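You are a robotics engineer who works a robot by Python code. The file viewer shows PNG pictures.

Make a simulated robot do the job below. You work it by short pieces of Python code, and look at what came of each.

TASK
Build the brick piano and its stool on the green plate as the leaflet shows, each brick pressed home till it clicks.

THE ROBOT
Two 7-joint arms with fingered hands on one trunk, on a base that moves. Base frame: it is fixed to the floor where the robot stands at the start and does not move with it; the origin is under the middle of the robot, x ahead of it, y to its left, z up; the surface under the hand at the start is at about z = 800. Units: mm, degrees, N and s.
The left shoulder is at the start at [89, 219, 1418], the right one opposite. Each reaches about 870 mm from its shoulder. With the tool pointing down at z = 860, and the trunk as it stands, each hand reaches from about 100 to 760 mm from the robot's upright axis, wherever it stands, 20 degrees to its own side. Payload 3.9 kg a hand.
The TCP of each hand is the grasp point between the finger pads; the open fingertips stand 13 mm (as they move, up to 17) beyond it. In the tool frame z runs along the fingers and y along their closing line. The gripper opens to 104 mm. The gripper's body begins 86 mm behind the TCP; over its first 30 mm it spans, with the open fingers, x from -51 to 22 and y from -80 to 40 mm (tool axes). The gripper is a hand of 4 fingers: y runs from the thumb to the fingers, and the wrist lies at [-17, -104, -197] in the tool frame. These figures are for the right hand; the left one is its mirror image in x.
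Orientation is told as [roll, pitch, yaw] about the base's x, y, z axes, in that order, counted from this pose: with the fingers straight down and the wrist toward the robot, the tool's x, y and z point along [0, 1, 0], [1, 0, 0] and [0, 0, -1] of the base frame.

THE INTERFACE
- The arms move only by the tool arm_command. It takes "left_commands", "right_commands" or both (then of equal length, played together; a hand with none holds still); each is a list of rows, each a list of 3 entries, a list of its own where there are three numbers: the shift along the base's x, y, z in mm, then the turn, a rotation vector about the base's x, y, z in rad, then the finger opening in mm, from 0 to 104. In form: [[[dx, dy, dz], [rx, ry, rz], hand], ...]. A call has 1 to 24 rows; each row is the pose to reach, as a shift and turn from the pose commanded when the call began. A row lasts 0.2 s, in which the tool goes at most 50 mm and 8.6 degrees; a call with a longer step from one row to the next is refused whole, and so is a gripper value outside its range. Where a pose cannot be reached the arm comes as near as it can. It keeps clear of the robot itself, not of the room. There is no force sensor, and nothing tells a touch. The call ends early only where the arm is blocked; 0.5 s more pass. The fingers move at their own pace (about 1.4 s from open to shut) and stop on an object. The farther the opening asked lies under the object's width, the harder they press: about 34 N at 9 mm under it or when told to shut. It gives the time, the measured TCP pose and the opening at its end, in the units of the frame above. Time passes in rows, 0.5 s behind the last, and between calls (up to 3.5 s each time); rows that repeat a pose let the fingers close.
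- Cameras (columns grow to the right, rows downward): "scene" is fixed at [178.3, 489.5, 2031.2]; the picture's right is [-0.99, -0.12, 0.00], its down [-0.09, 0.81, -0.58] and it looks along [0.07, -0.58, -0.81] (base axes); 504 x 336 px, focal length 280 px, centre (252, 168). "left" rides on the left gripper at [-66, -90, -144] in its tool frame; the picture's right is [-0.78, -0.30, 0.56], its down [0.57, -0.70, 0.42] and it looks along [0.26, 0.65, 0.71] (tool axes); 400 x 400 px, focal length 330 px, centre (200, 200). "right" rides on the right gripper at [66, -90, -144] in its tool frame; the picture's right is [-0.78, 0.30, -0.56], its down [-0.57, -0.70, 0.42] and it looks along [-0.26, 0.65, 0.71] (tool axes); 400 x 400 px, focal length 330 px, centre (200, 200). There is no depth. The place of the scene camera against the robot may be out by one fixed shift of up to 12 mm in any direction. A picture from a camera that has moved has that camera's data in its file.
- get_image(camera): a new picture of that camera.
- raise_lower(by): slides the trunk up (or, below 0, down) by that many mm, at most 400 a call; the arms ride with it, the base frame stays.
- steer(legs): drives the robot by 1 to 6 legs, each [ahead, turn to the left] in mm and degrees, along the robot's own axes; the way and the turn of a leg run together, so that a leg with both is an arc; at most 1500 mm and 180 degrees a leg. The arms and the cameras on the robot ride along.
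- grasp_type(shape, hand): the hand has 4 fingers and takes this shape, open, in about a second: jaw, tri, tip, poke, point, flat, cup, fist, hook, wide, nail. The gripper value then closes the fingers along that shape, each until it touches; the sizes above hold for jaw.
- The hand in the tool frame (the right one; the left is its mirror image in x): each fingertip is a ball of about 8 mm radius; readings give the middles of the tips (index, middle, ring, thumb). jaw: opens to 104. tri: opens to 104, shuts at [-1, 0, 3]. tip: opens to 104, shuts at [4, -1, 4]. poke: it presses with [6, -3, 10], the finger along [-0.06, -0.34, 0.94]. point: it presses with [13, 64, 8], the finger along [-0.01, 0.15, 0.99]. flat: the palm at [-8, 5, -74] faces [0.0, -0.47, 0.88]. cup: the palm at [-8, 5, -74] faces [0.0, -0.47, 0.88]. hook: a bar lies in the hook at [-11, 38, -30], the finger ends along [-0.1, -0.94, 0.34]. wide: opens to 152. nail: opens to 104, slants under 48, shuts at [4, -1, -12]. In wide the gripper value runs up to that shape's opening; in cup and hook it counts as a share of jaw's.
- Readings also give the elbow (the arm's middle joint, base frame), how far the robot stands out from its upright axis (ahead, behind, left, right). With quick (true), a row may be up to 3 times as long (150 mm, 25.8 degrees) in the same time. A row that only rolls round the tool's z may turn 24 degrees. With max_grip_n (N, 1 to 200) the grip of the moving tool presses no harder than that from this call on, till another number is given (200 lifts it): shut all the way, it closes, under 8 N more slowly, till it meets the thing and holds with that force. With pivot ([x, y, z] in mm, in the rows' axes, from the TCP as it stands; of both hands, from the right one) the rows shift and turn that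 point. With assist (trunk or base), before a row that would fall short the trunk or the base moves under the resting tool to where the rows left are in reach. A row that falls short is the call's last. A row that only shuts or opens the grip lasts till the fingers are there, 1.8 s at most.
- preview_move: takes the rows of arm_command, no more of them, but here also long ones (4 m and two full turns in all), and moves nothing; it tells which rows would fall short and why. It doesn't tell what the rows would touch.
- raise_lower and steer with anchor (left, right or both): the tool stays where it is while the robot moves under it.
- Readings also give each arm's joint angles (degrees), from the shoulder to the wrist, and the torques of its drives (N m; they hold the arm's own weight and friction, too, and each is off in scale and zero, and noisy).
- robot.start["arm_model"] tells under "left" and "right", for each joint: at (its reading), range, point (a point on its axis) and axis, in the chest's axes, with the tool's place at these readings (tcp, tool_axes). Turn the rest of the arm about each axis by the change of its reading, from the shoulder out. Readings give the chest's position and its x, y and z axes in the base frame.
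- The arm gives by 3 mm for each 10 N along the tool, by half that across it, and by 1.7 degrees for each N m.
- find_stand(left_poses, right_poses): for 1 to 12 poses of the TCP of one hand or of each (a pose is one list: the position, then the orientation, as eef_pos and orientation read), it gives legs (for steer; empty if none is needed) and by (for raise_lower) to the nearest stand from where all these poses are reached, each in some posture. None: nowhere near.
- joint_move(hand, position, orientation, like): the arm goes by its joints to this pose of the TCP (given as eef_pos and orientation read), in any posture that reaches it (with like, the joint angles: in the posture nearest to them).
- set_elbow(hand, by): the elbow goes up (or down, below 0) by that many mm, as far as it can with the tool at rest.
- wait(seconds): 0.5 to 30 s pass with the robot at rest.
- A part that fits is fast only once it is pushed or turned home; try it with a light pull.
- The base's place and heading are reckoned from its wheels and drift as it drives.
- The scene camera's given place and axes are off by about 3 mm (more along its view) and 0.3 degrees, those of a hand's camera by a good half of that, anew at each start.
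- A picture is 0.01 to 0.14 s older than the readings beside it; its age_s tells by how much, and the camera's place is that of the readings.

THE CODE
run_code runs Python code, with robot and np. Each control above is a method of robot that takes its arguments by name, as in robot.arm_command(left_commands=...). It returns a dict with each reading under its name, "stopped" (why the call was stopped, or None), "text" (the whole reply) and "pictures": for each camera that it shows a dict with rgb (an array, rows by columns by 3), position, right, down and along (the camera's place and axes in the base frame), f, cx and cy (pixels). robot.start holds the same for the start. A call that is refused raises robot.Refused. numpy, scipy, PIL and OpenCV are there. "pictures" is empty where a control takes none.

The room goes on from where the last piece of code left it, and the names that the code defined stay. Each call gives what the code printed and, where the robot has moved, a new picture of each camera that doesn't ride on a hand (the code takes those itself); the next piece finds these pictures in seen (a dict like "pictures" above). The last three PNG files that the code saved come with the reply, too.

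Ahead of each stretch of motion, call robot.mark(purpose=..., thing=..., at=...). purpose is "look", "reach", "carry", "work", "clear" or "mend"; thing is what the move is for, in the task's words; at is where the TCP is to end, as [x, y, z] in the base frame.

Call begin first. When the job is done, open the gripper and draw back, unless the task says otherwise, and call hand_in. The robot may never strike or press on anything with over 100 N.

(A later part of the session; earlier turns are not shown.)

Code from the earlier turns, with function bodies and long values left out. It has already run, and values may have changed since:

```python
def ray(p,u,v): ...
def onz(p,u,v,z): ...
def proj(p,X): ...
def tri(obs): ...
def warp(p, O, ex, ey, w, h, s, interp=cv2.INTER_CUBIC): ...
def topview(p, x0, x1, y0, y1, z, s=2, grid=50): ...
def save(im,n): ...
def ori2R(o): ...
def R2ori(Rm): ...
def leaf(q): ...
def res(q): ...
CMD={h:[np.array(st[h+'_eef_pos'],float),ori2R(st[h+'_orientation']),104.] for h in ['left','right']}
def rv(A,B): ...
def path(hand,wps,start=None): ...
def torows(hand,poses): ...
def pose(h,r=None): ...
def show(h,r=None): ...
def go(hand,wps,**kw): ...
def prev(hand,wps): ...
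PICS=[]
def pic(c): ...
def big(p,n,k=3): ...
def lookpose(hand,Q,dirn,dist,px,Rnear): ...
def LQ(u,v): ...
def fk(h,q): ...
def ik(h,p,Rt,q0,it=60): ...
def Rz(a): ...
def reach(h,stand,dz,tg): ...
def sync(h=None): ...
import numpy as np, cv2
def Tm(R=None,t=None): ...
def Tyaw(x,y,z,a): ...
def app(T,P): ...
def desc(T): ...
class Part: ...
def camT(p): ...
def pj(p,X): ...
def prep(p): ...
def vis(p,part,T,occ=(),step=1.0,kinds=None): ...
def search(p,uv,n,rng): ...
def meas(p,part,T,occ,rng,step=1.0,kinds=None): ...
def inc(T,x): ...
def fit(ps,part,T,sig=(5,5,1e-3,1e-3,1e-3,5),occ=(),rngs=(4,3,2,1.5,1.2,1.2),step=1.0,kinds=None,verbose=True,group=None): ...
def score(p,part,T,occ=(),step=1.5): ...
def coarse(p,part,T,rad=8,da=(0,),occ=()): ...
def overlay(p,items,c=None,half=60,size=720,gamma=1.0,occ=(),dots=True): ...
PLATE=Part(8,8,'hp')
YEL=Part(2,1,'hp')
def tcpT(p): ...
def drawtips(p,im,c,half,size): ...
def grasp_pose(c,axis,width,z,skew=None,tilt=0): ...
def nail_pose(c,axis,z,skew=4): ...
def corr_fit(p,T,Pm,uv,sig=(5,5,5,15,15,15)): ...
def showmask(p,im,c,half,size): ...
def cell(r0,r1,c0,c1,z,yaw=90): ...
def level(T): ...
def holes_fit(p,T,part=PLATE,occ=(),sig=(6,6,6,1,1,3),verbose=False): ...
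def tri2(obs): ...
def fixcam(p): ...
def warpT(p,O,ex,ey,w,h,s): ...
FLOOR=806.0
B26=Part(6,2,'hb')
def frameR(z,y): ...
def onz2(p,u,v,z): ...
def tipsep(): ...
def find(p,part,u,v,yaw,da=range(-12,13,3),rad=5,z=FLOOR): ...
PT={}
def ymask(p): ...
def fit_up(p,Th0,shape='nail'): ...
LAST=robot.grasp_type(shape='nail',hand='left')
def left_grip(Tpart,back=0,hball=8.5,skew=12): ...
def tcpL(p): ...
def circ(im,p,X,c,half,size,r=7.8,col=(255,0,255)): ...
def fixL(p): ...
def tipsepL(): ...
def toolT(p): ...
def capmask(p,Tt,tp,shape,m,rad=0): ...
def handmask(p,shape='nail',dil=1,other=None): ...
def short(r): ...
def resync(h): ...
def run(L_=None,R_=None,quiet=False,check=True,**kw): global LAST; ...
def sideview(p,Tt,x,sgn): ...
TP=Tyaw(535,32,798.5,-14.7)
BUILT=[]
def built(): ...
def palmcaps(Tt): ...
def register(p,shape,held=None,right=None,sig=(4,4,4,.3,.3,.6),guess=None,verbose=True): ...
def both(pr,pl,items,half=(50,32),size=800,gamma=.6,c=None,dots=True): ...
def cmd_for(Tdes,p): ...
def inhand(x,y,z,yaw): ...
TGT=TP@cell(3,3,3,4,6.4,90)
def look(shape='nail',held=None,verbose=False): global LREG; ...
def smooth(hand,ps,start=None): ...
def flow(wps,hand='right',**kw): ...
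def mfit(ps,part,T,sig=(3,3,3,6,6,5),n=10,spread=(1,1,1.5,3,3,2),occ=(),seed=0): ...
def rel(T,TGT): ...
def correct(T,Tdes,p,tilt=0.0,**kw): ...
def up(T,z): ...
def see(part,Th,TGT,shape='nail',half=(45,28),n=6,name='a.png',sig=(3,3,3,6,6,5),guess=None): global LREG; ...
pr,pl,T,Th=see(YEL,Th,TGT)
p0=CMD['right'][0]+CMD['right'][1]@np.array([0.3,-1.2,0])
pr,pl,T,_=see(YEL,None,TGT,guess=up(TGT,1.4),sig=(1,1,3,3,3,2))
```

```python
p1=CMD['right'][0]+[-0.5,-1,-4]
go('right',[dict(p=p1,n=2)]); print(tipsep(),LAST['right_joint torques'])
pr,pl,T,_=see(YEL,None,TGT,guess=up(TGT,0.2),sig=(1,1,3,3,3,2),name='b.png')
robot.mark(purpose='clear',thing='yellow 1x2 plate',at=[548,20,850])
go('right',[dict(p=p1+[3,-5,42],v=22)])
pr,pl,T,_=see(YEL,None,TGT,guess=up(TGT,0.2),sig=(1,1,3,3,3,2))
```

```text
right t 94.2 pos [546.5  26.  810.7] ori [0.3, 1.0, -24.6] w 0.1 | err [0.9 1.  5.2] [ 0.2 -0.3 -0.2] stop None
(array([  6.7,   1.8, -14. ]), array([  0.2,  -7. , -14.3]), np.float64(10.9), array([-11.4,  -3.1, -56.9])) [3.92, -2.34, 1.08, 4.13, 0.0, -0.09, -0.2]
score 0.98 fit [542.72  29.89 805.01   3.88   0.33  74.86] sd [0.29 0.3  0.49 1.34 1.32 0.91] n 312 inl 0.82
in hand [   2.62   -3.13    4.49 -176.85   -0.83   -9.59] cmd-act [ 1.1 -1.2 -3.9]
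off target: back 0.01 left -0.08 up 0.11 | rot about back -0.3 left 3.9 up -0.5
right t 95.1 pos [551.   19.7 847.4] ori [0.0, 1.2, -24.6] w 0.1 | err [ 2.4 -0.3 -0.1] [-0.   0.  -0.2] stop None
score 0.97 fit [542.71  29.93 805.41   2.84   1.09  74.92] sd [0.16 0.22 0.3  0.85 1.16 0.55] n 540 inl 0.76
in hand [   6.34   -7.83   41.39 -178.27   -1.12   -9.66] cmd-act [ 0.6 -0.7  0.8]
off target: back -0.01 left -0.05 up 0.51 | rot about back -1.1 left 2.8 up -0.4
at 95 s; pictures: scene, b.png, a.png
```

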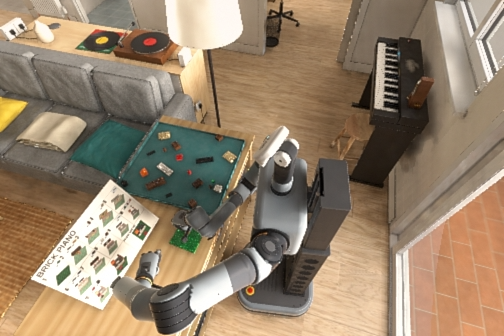

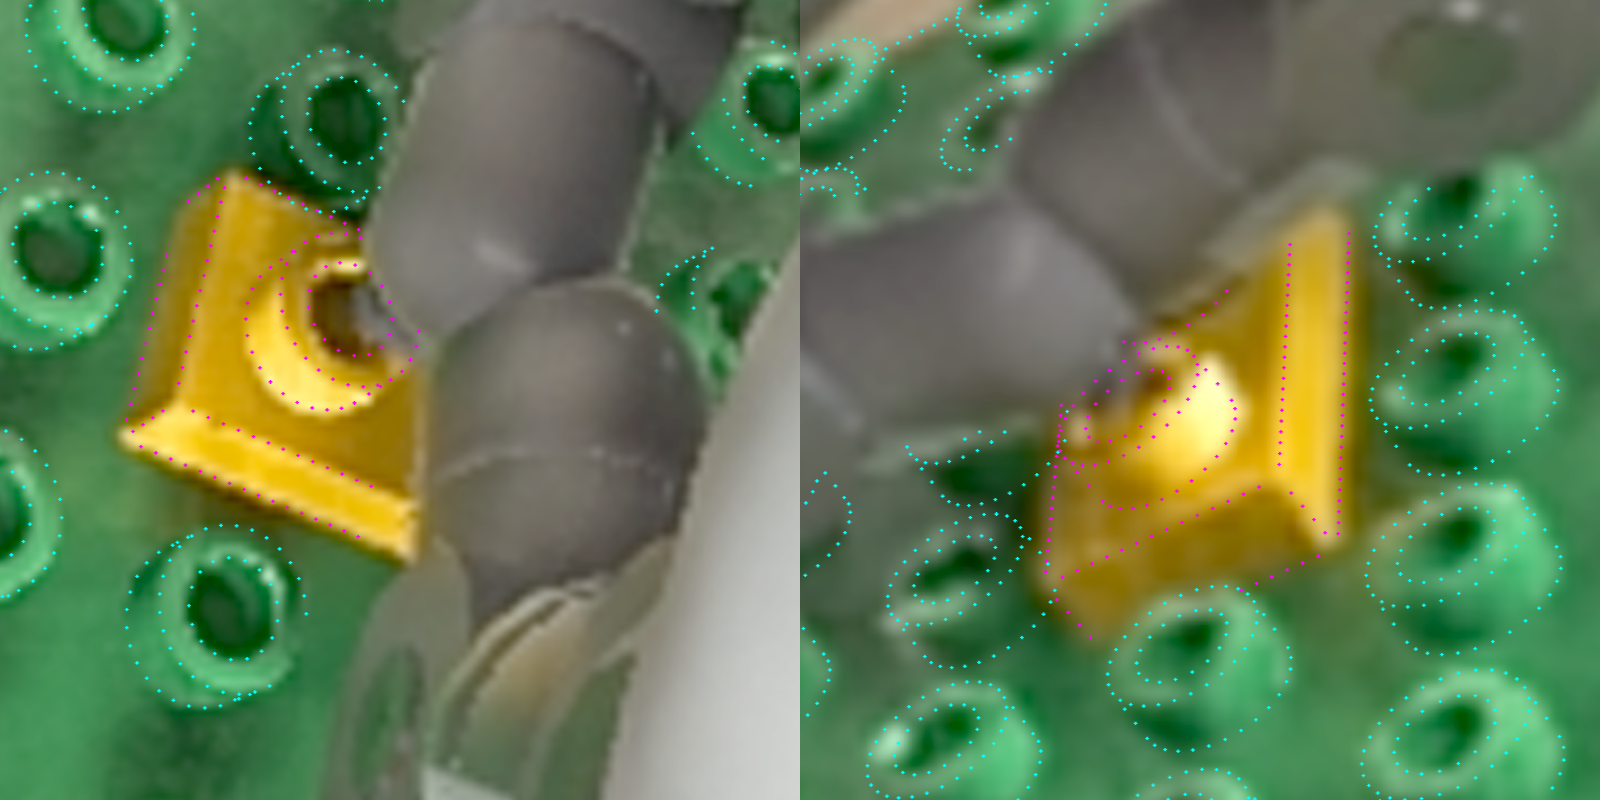

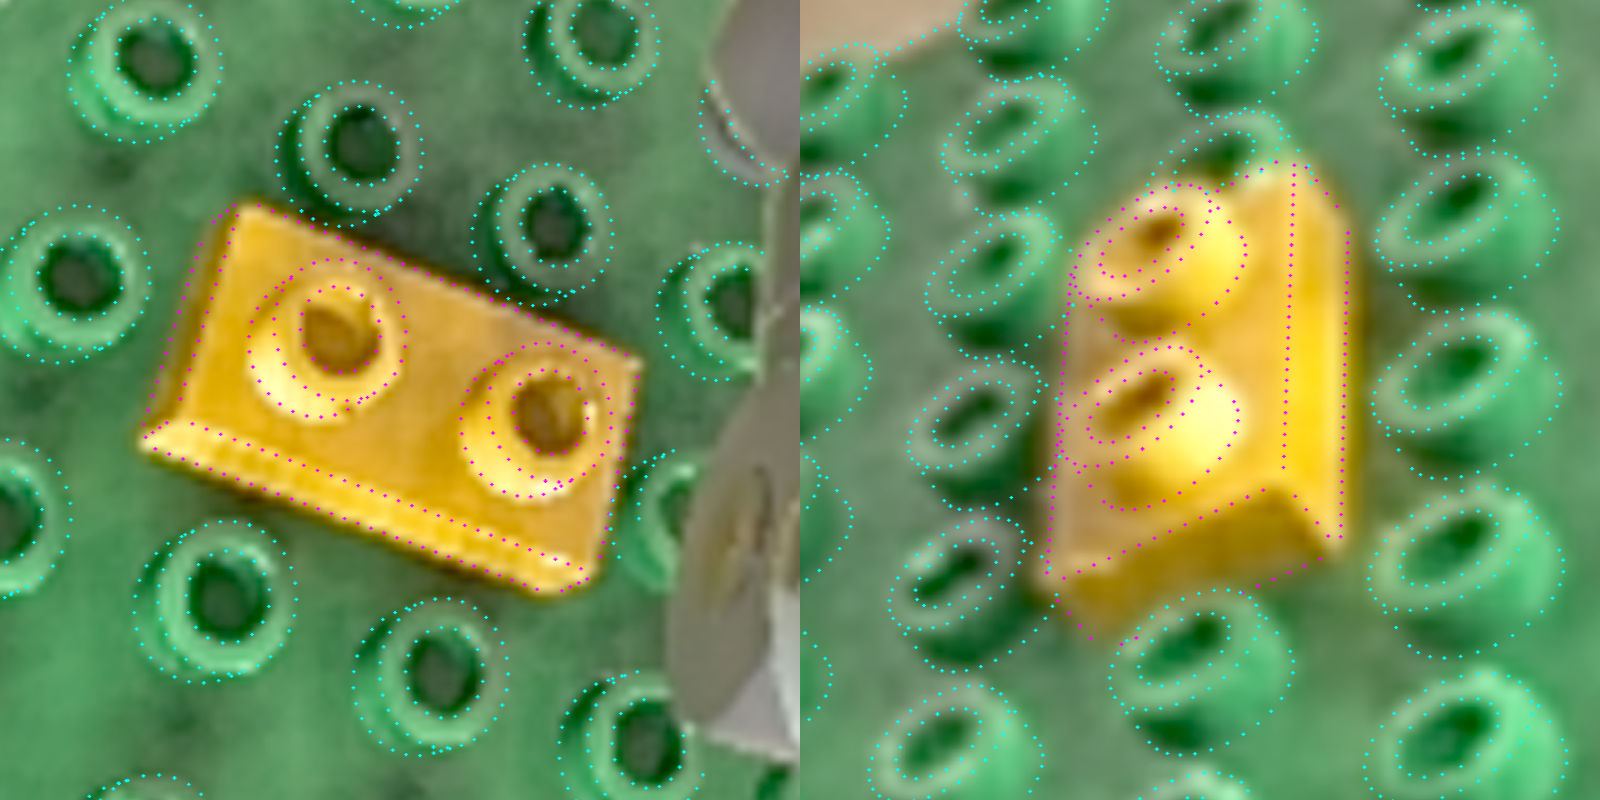

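```python
def press_cmd(Xtop,p,depth,off=(4.5,0.3),Rm=None,zb=-3.0):
    """command that puts the shut nails on Xtop, depth mm into it"""
    Rm=p['cmd'][1] if Rm is None else Rm
    return np.asarray(Xtop)-Rm@np.array([off[0],off[1],zb])-[0,0,depth]+BIAS
BIAS=np.array([1.6,-0.5,1.5])
Xt=app(TGT,[0,0,10.5]); p1=press_cmd(Xt,pr,8.0); print(p1)
robot.mark(purpose='work',thing='yellow 1x2 plate',at=[float(x) for x in p1])
go('right',[dict(p=p1+[0,0,14],v=20),dict(p=p1,v=5)]); print(tipsep(),LAST['right_joint torques'])
pr,pl,T,_=see(YEL,None,TGT,guess=up(TGT,0.2),sig=(1,1,3,3,3,2))
```

```text
[542.14786087  25.52469105 805.90371776]
right t 96.5 pos [542.7  25.7 810.1] ori [0.4, 0.9, -24.6] w 0.1 | err [0.6 0.2 4.2] [ 0.2 -0.4 -0.2] stop None
(array([  6.5,   2. , -13.4]), array([ -1.8,  -7.8, -14.6]), np.float64(12.9), array([-11.4,  -3.1, -56.9])) [4.11, -2.06, 1.27, 4.36, -0.01, -0.1, -0.29]
score 0.97 fit [542.73  30.02 805.02   2.3    0.75  74.92] sd [0.29 0.3  0.53 1.43 1.32 0.89] n 325 inl 0.80
in hand [   4.54   -0.63    4.55 -178.7    -1.02   -9.88] cmd-act [ 0.7 -0.1 -3.6]
off target: back -0.02 left 0.04 up 0.12 | rot about back -0.7 left 2.3 up -0.4
at 97 s; pictures: scene, a.png
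```

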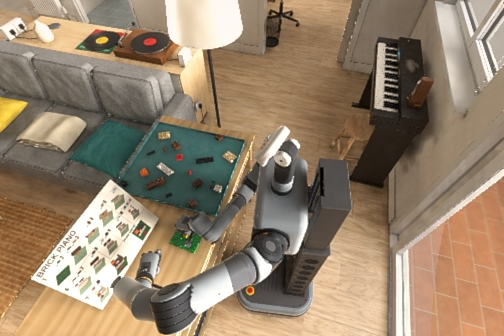

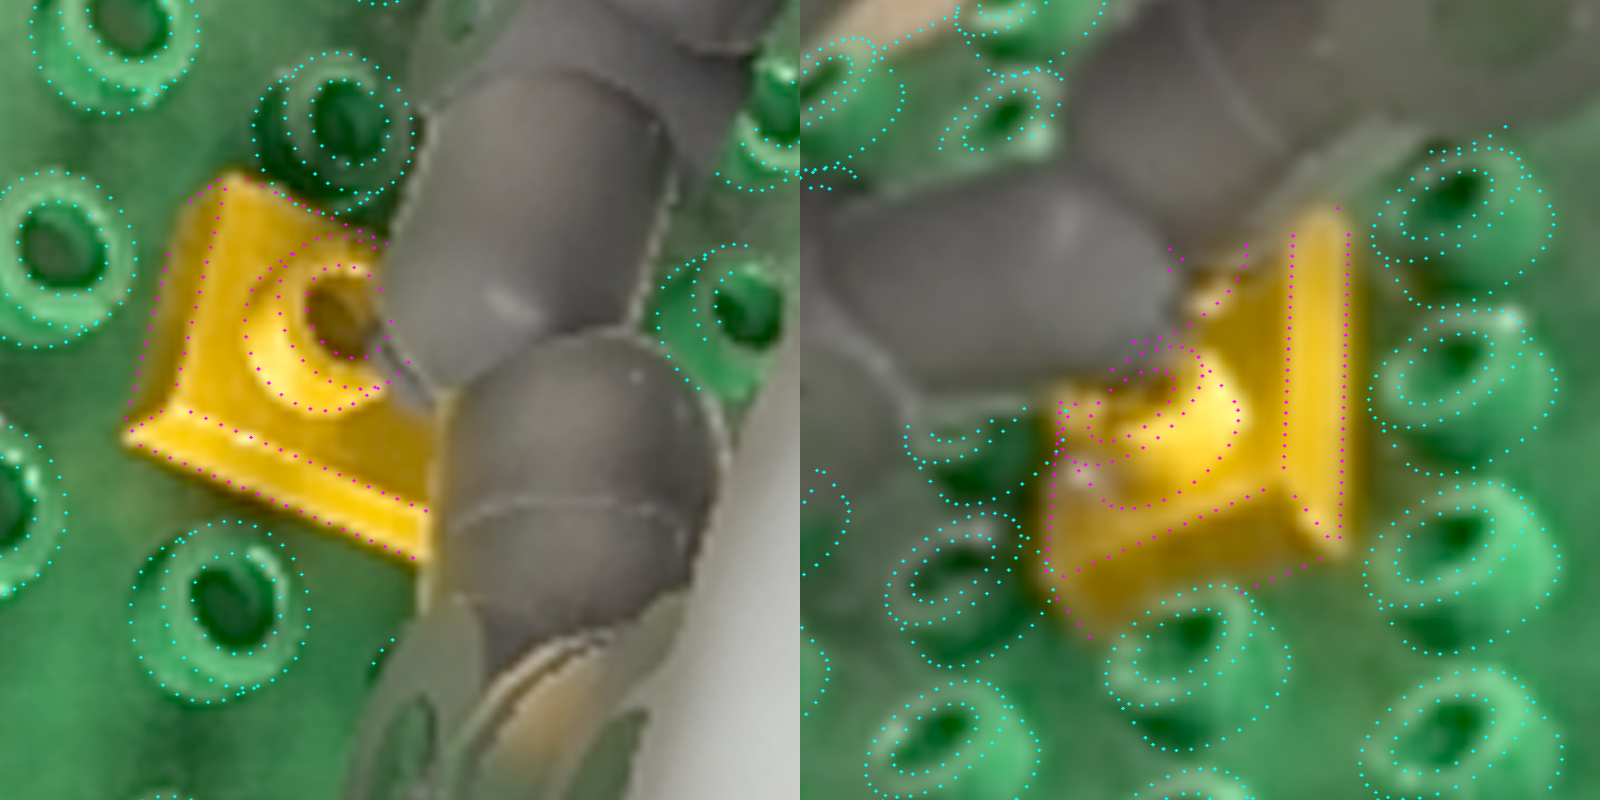

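```python
p2=p1-[0,0,5.5]
go('right',[dict(p=p2,n=2)]); print(tipsep(),LAST['right_joint torques'])
pr,pl,T,_=see(YEL,None,TGT,guess=up(TGT,0.2),sig=(1,1,3,3,3,2),name='b.png')
robot.mark(purpose='clear',thing='yellow 1x2 plate',at=[552,15,850])
go('right',[dict(p=p1+[8,-8,40],v=22)])
pr,pl,T,_=see(YEL,None,TGT,guess=up(TGT,0.2),sig=(1,1,3,3,3,2))
save(both(pr,pl,[(YEL,TGT),(PLATE,TP)],half=(32,22),size=900),'a.png')
```

```text
right t 97.1 pos [543.2  25.  809.8] ori [0.9, 0.6, -24.6] w 0.1 | err [ 1.1 -0.5  9.4] [ 0.5 -0.9 -0.2] stop None
(array([  7. ,   1.9, -14.2]), array([ -1.8,  -7.8, -14.6]), np.float64(13.1), array([-11.4,  -3.1, -56.9])) [0.67, -1.43, -1.37, 0.97, 1.65, -0.21, -0.34]
score 1.00 fit [542.7   29.91 804.92   2.18   0.73  74.84] sd [0.29 0.29 0.5  1.43 1.31 0.89] n 324 inl 0.82
in hand [   4.37   -0.57    4.17 -178.23   -1.45   -9.7 ] cmd-act [ 0.8 -0.1 -8.6]
off target: back -0.03 left -0.06 up 0.02 | rot about back -0.7 left 2.2 up -0.5
right t 98.1 pos [550.7  17.9 846.8] ori [0.0, 1.2, -24.6] w 0.1 | err [0.6 0.4 0.9] [-0.   0.  -0.2] stop None
score 0.99 fit [542.73  30.1  805.38  -1.26   0.49  75.37] sd [0.16 0.22 0.3  0.85 1.11 0.53] n 541 inl 0.82
in hand [  8.33  -9.75  40.35 177.63  -0.52 -10.14] cmd-act [ 1.3 -0.7  0.3]
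off target: back -0.04 left 0.12 up 0.48 | rot about back -0.5 left -1.3 up 0.1
at 98 s; pictures: scene, b.png, a.png
```

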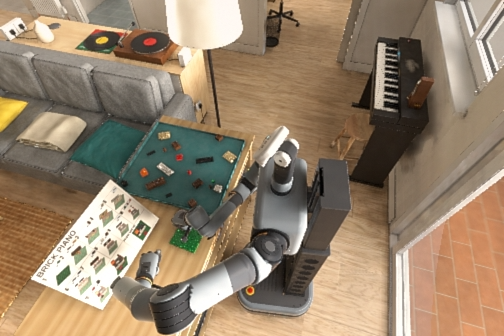

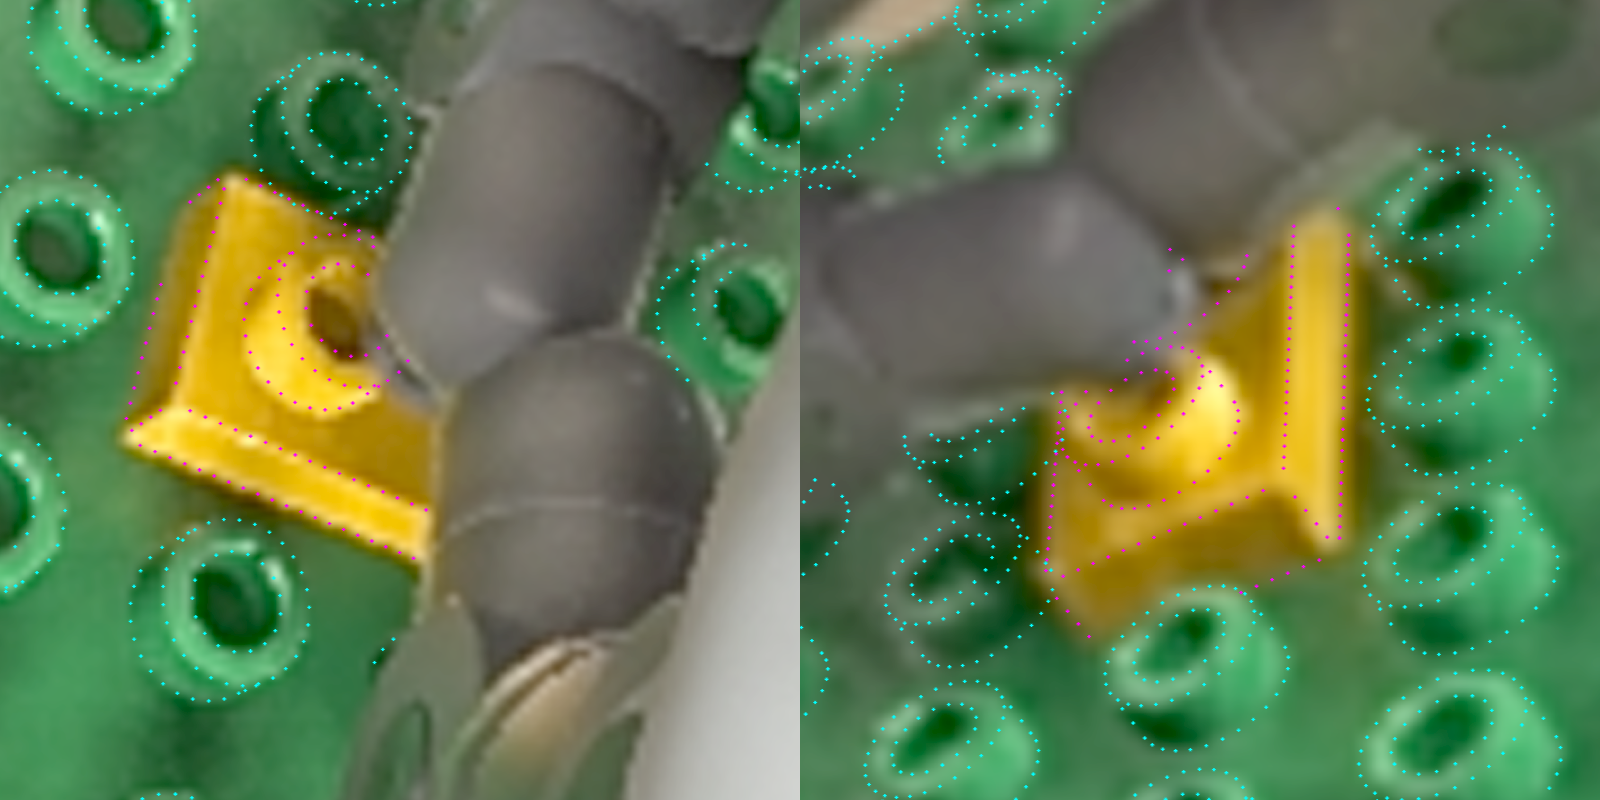

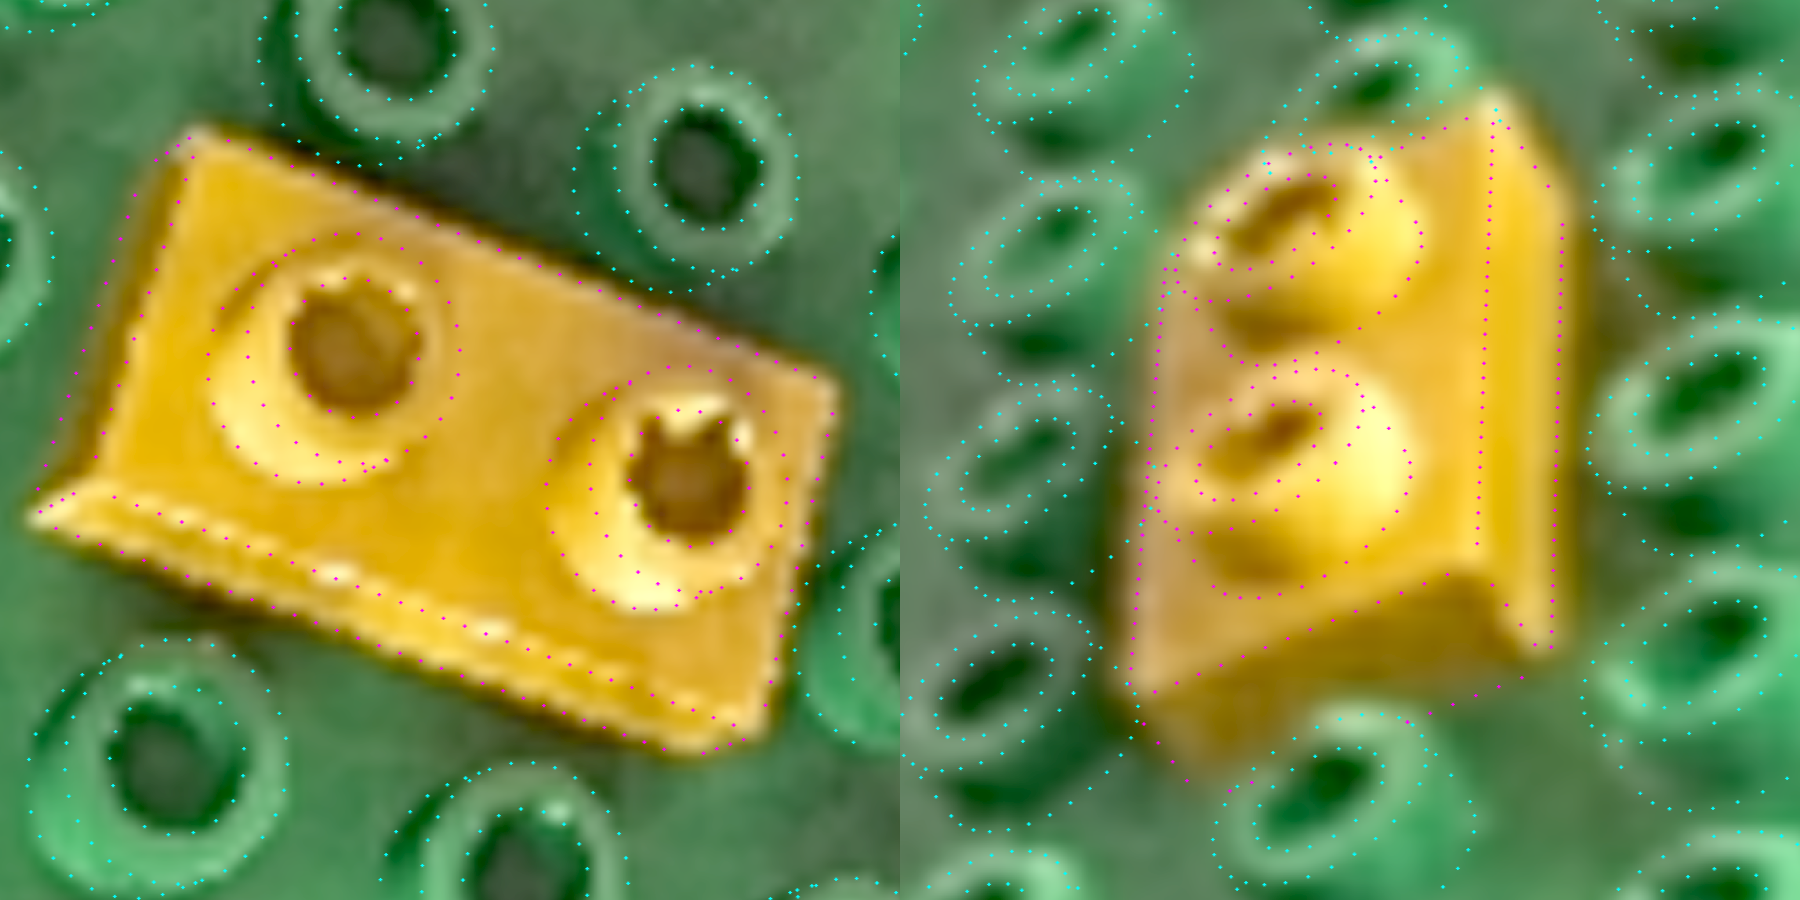

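```python
lefts=[p for p in PICS if p['cam']=='left' and 'T0' in p][-7:]
names=['rest','8N','17N','free1','16N','30N','free2']
ims=[]
for p,nm in zip(lefts,names):
    im=warpT(p,app(TP,[8+14,15.8,6.4+15]),-TP[:3,0],[0,0,-1],28,18,15); im=(255*(im/255.)**.7).astype(np.uint8)
    for z in (0,6.4): cv2.line(im,(0,int((15-z)*15)),(420,int((15-z)*15)),(255,0,255),1)
    for x in (-7.8,7.8): cv2.line(im,(int((14-x)*15),0),(int((14-x)*15),270),(255,0,255),1)
    cv2.putText(im,nm,(5,20),0,.6,(255,255,255),2)
    im2=warpT(p,app(TP,[0.2,22,6.4+15]),-TP[:3,1],[0,0,-1],42,18,10); im2=(255*(im2/255.)**.7).astype(np.uint8)
    for z in (0,6.4): cv2.line(im2,(0,int((15-z)*10)),(420,int((15-z)*10)),(255,0,255),1)
    ims.append(np.vstack([im,im2]))
ims.append(np.zeros_like(ims[0]))
save(np.vstack([np.hstack(ims[:4]),np.hstack(ims[4:])]),'a.png')
for p,nm in zip(lefts,names):
    q=dict(p); 
    T=fit([q],YEL,TGT if nm!='rest' else up(TGT,2.9),sig=(.01,.01,3,.01,.01,.01),rngs=(2,1.5,1.2),verbose=False); print(nm,end=' '); rel(T,TGT)
```

```text
rest off target: back 0.00 left 0.00 up 2.84 | rot about back -0.0 left -0.0 up -0.0
8N off target: back 0.00 left 0.00 up 0.72 | rot about back -0.0 left 0.0 up -0.0
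17N off target: back 0.00 left 0.00 up 0.75 | rot about back -0.0 left 0.0 up -0.0
free1 off target: back 0.00 left 0.00 up 0.69 | rot about back -0.0 left 0.0 up -0.0
16N off target: back 0.00 left 0.00 up 0.17 | rot about back -0.0 left 0.0 up -0.0
30N off target: back 0.00 left 0.00 up 0.16 | rot about back -0.0 left 0.0 up -0.0
free2 off target: back 0.00 left -0.00 up 0.21 | rot about back -0.0 left -0.0 up 0.0
at 98 s; pictures: a.png
```

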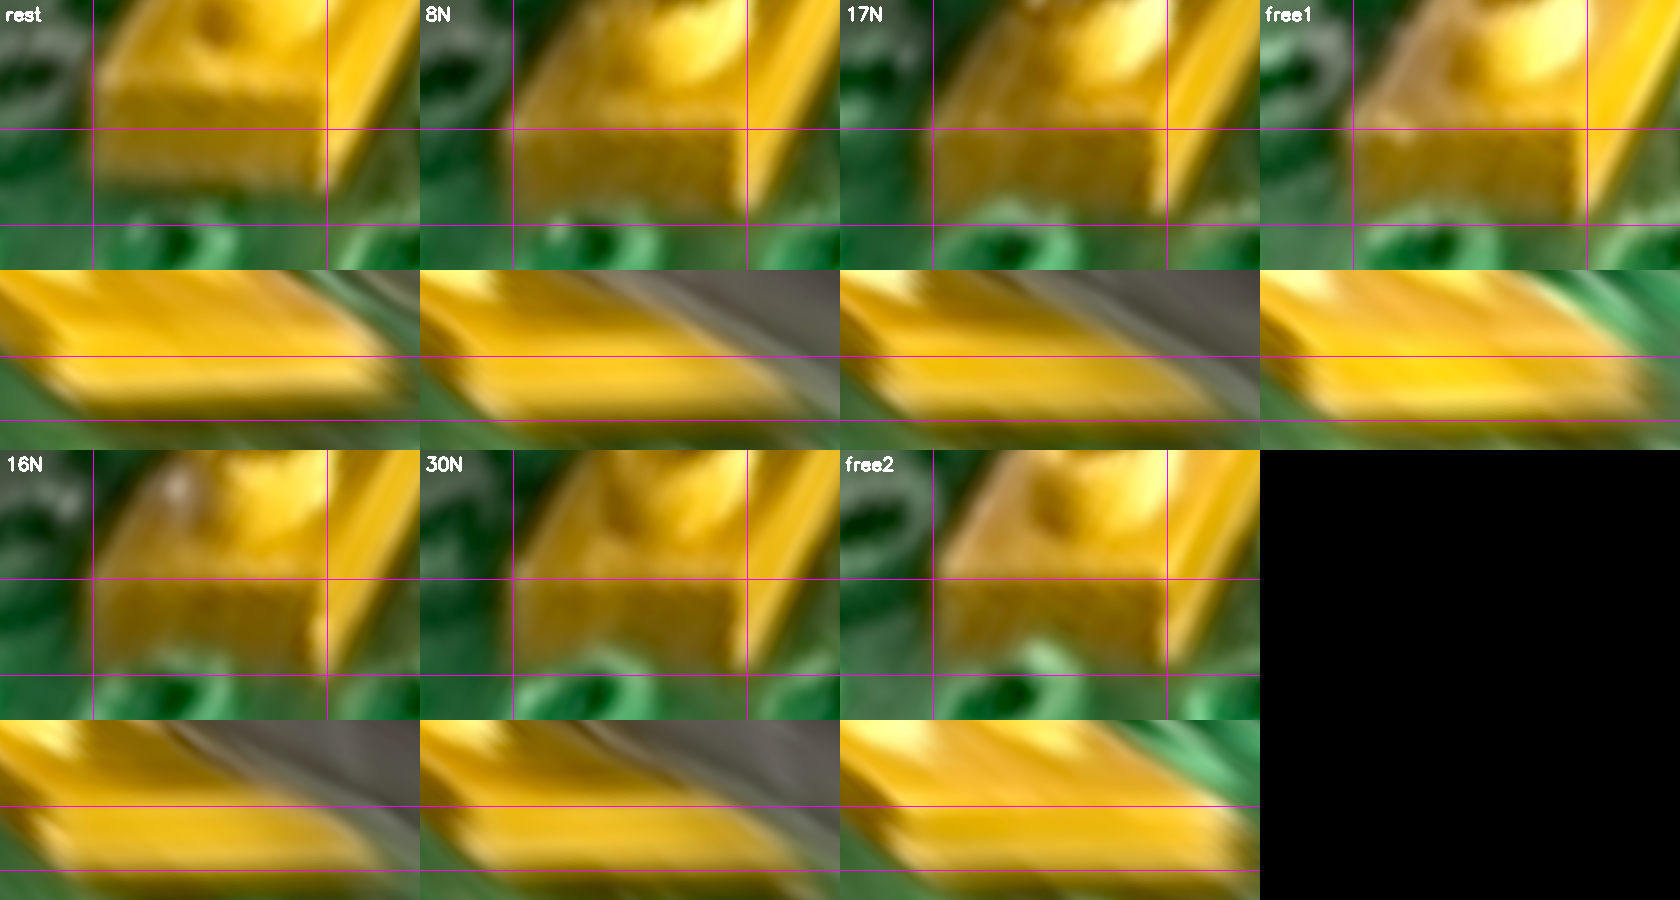

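```python
BUILT.append((YEL,cell(3,3,3,4,6.4,90)))
Tb=PT['b26'][1]
pg,Rg=grasp_pose(Tb[:2,3],36.2,96,FLOOR+15)
robot.mark(purpose='reach',thing='brown 2x6 brick',at=[float(x) for x in pg])
flow([dict(p=[650,-150,885],R=ori2R([0,0,5]),w=104,wnow=True),dict(p=pg+[0,0,42],R=Rg,v=38)])
print(tipsep(),LAST['right_elbow'])
Q1=fixcam(pic('right')); handmask(Q1,'tip',2)
T=coarse(Q1,B26,Tb,5,(-2,0,2)); Tb=fit([Q1],B26,T,sig=(5,5,3,.2,.2,3)); print(desc(np.linalg.inv(tcpT(Q1))@Tb))
save(drawtips(Q1,overlay(Q1,[(B26,Tb)],c=(180,260),half=140,size=1000,gamma=.7),(180,260),140,1000),'a.png')
```

```text
right t 100.6 pos [ 771.1 -221.6  864.5] ori [0.0, 0.1, 30.2] w 90.6 | err [ 0.1  0.2 -1.8] [-0.1  0.1 -0.1] stop None
(array([12.1, 58.3,  3.3]), array([  0.1, -60.3,   1. ]), np.float64(119.2), array([-10.6,  -2.9, -47. ])) [354.4, -370.4, 992.2]
fit [ 767.18 -218.09  805.95    0.07   -0.06   36.08] sd [0.2  0.07 0.34 0.17 0.17 0.12] n 1166 inl 0.87
[   4.41   -0.83   58.47 -179.92    0.26   84.05]
at 101 s; pictures: scene, a.png
```

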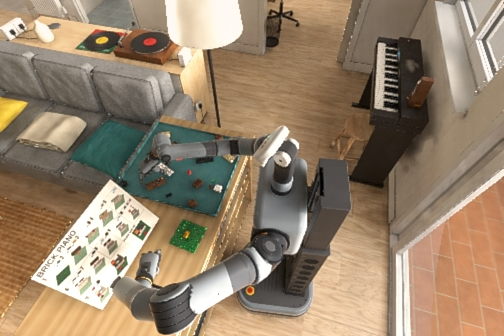

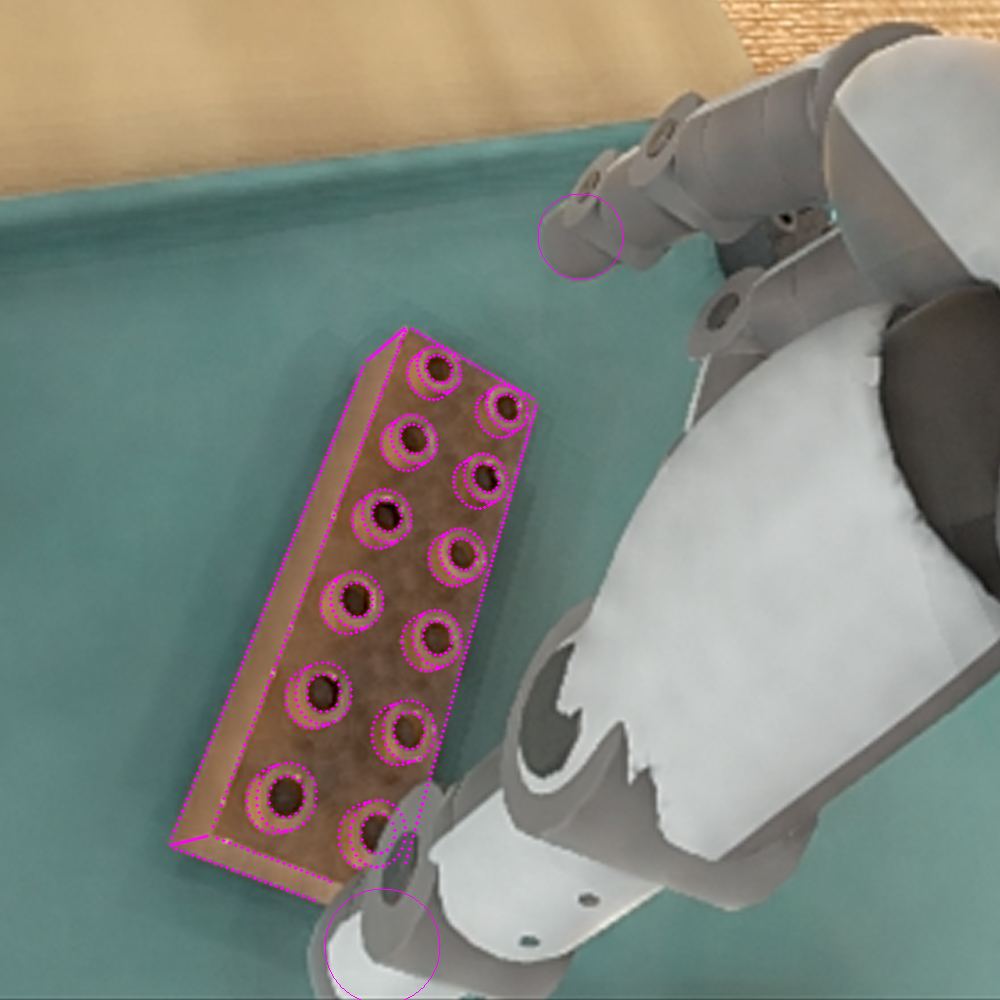

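```python
def goto_inhand(T,Thd,p):
    Tg=T@np.linalg.inv(Thd); return cmd_for(Tg,p)
pg,Rg=goto_inhand(level(Tb),inhand(6,-1,16.3,84.2),Q1)
go('right',[dict(p=pg+[0,0,16],R=Rg,v=14),dict(p=pg,v=8)])
Q2=fixcam(pic('right')); handmask(Q2,'tip',1); T=fit([Q2],B26,coarse(Q2,B26,Tb,3),sig=(5,5,3,.2,.2,3)); print(desc(np.linalg.inv(tcpT(Q2))@T))
go('right',[dict(w=0),dict(n=4)],max_grip_n=15); print(tipsep())
Q3=fixcam(pic('right')); handmask(Q3,'tip',1); T=fit([Q3],B26,coarse(Q3,B26,T,3),sig=(5,5,3,1,1,3)); Th=np.linalg.inv(tcpT(Q3))@T; print(desc(Th))
save(drawtips(Q3,overlay(Q3,[(B26,T)],c=(190,270),half=125,size=1000,gamma=.7),(190,270),125,1000),'a.png')
```

```text
right t 103.9 pos [ 773.1 -223.   824.3] ori [0.0, 0.1, 30.6] w 90.6 | err [1.3 0.2 0.2] [-0.2  0.2  0.1] stop None
fit [ 767.17 -217.75  806.43    0.18   -0.1    36.06] sd [0.21 0.07 0.29 0.17 0.16 0.11] n 1162 inl 0.82
[   5.9    -1.57   17.39 -179.9     0.23   84.49]
right t 105.9 pos [ 772.7 -222.2  824.2] ori [0.0, 0.1, 30.6] w 80.8 | err [0.9 1.  0.1] [-0.2  0.2  0.1] stop None
(array([10.9, 50.3,  3.7]), array([ -2.8, -49.5,   1.3]), np.float64(100.8), array([-10.7,  -2.5, -54.2]))
fit [ 770.19 -218.35  806.23    0.54   -0.26   38.85] sd [0.31 0.11 0.38 0.33 0.3  0.16] n 1005 inl 0.86
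[   3.84    0.64   18.1  -179.53    0.32   81.69]
at 106 s; pictures: scene, a.png
```

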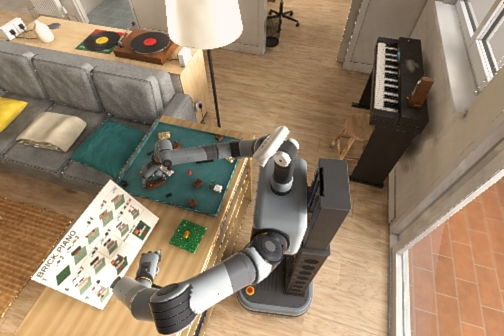

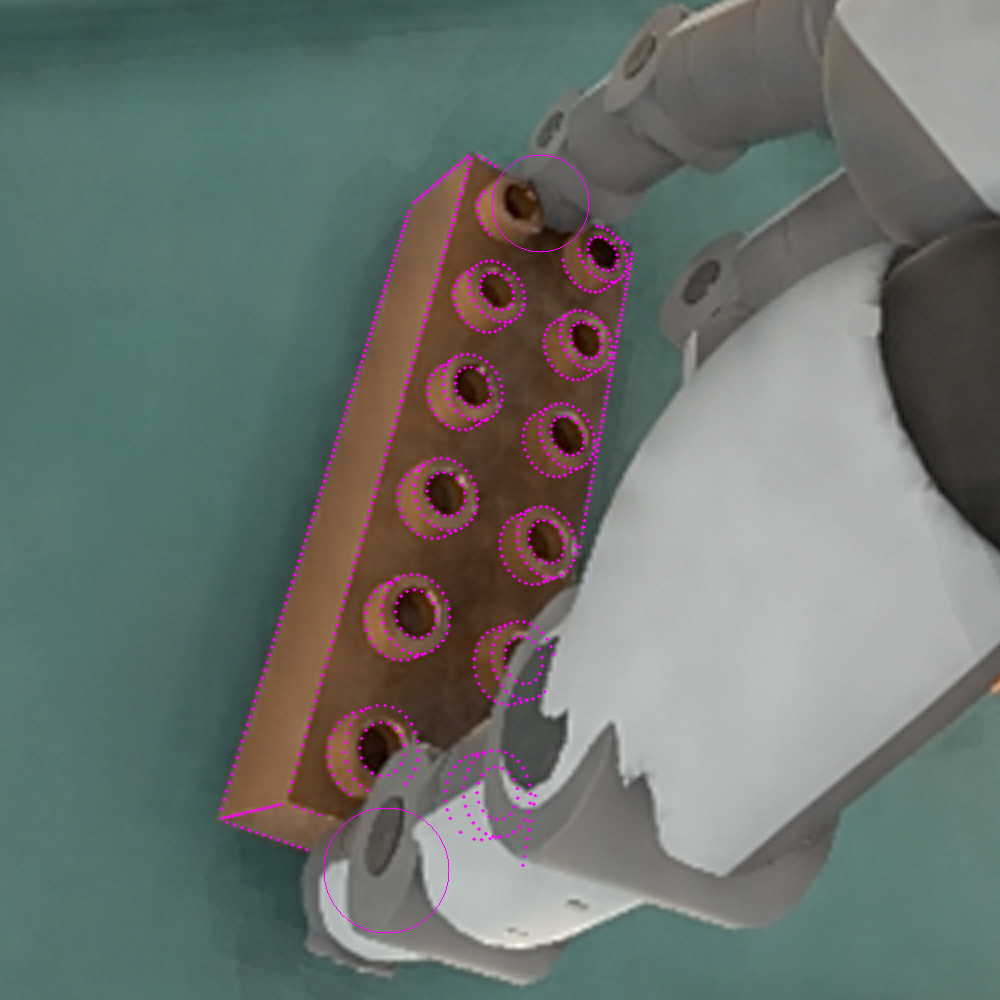

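```python
TGT=TP@cell(1,2,1,6,6.4,90)
robot.mark(purpose='carry',thing='brown 2x6 brick',at=[566,18,845])
go('right',[dict(p=CMD['right'][0]+[-3,0,30],v=11)]); print(tipsep())
Q4=fixcam(pic('right')); handmask(Q4,'tip',2); T=fit([Q4],B26,tcpT(Q4)@Th,sig=(3,3,3,4,4,3)); Th=np.linalg.inv(tcpT(Q4))@T; print(desc(Th))
save(overlay(Q4,[(B26,T)],c=(190,270),half=125,size=900,gamma=.7),'a.png')
```

```text
right t 107.5 pos [ 767.9 -222.7  855.2] ori [0.0, 0.1, 30.6] w 82.3 | err [-0.9  0.5  1.1] [-0.2  0.2  0.1] stop None
(array([10.7, 48.8,  3.7]), array([ -2.5, -49. ,   3. ]), np.float64(98.7), array([-11.5,  -3.1, -56.1]))
fit [ 766.99 -219.61  835.25    0.64   -0.09   39.04] sd [0.37 0.13 0.43 0.36 0.33 0.17] n 961 inl 0.88
[   3.53    0.78   18.65 -179.46    0.2    81.57]
at 108 s; pictures: scene, a.png
```

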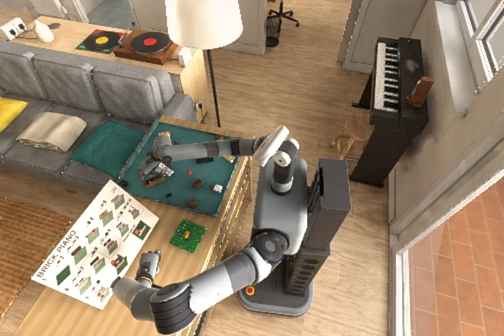

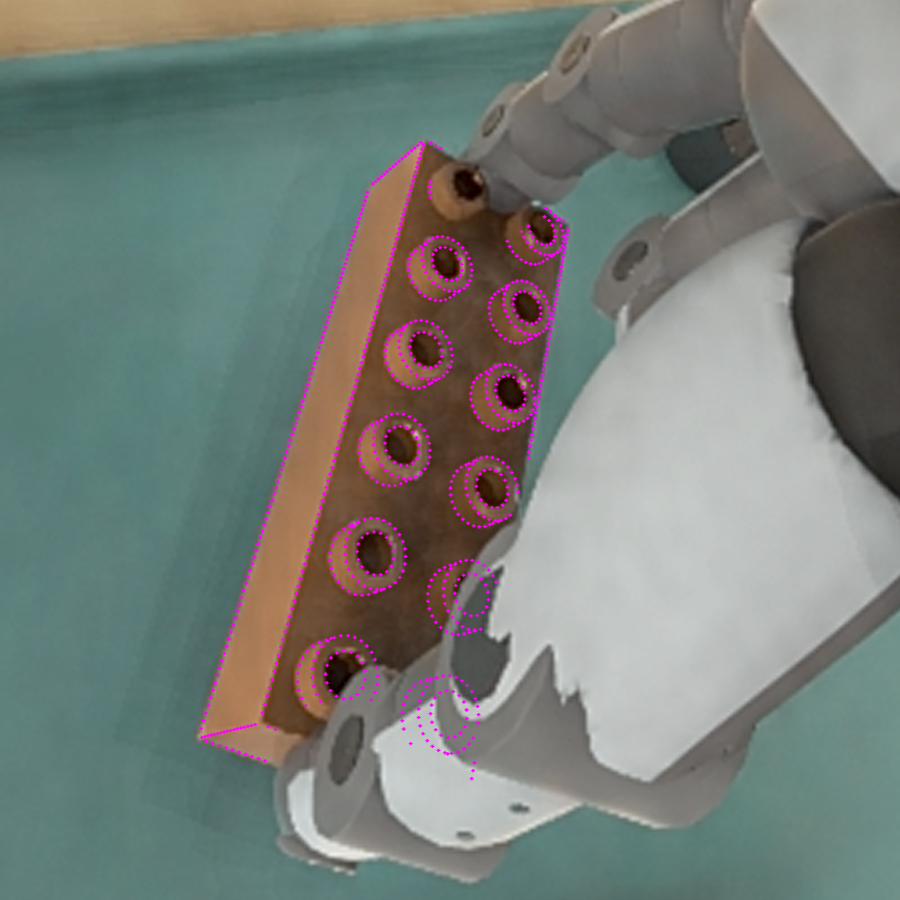

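```python
def hover_cmd(TGT,Th,z,dback=0,dleft=0):
    Tt=Tm(None,TP[:3,:3]@[dback,dleft,z])@TGT@np.linalg.inv(Th); return Tt[:3,3]+BIAS,Tt[:3,:3]
pt_,Rt_=hover_cmd(TGT,Th,15,1.5); print(pt_,R2ori(Rt_))
flow([dict(p=[650,-175,868],R=ori2R([0,0,48])),dict(p=[590,-60,866],R=ori2R([0,0,62])),dict(p=pt_+[3,-8,12],R=Rt_,v=35),dict(p=pt_,v=15)]); print(tipsep())
pr,pl,T,Th=see(B26,Th,TGT,shape='tip',half=(125,55),n=3)
```

```text
[571.79131356  21.00133687 840.08022702] [-0.55875764  0.11976008 66.86391166]
right t 112.5 pos [572.1  22.2 841.4] ori [-0.7, 0.2, 66.6] w 82.3 | err [0.3 1.2 1.3] [-0.1 -0.1 -0.3] stop None
(array([10.7, 48.8,  3.7]), array([ -2.5, -49. ,   3. ]), np.float64(98.7), array([-10.7,  -1.8, -57.4]))
score 0.80 fit [566.97  23.95 822.33  -0.23   0.59  74.53] sd [0.11 0.1  0.1  0.2  0.26 0.12] n 1938 inl 0.75
in hand [   3.74    0.22   17.77 -179.35   -0.4    81.84] cmd-act [ 1.7 -1.4 -0.1]
off target: back 0.96 left 0.33 up 17.43 | rot about back -0.6 left -0.2 up -0.8
at 113 s; pictures: scene, a.png
```

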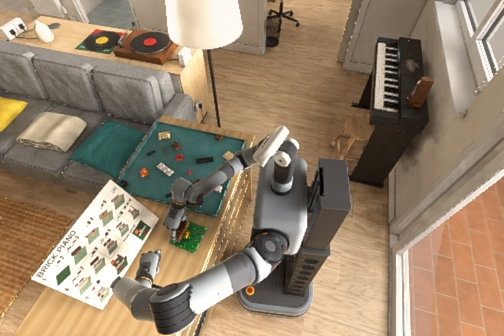

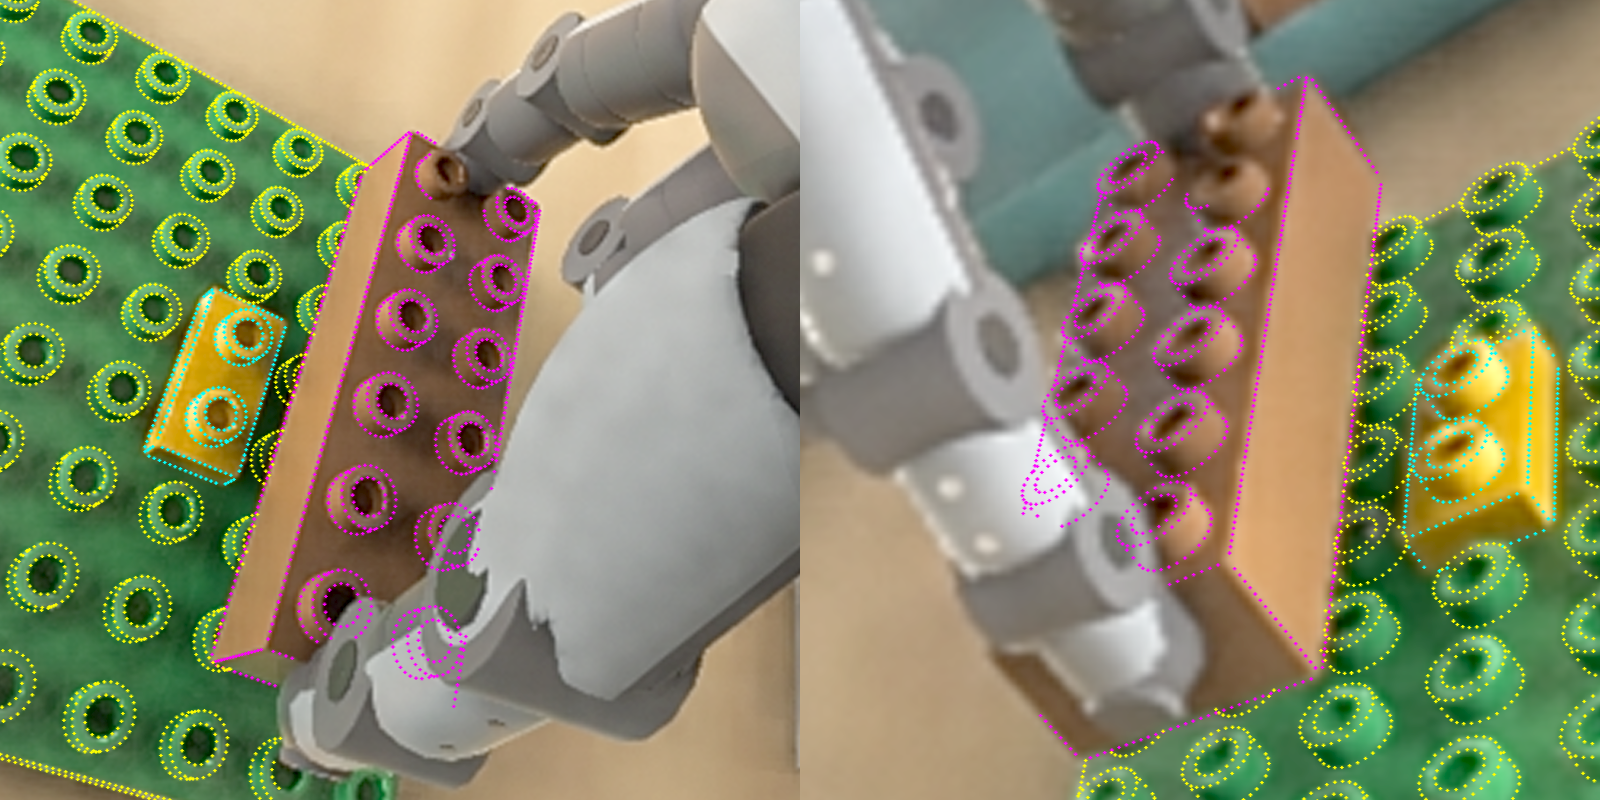

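```python
def shifted(TGT,back=0,left=0,z=0): return Tm(None,TP[:3,:3]@[back,left,z])@TGT
go('right',[correct(T,shifted(TGT,0.5,0,6.0),pr,1.0,n=3)])
pr,pl,T,Th=see(B26,Th,TGT,shape='tip',half=(125,55),n=2)
```

```text
right t 116.1 pos [571.   21.9 827.5] ori [-0.3, -0.3, 67.7] w 82.3 | err [-0.3  1.2 -1.1] [-0.1  0.   0.1] stop None
score 0.76 fit [565.74  22.48 809.38   0.13  -0.1   75.58] sd [0.12 0.11 0.11 0.21 0.28 0.12] n 1908 inl 0.73
in hand [   3.68    0.29   17.82 -179.36   -0.31   81.8 ] cmd-act [ 2.5 -0.1  1.4]
off target: back 0.15 left -1.41 up 4.48 | rot about back 0.1 left 0.1 up 0.3
at 117 s; pictures: scene, a.png
```

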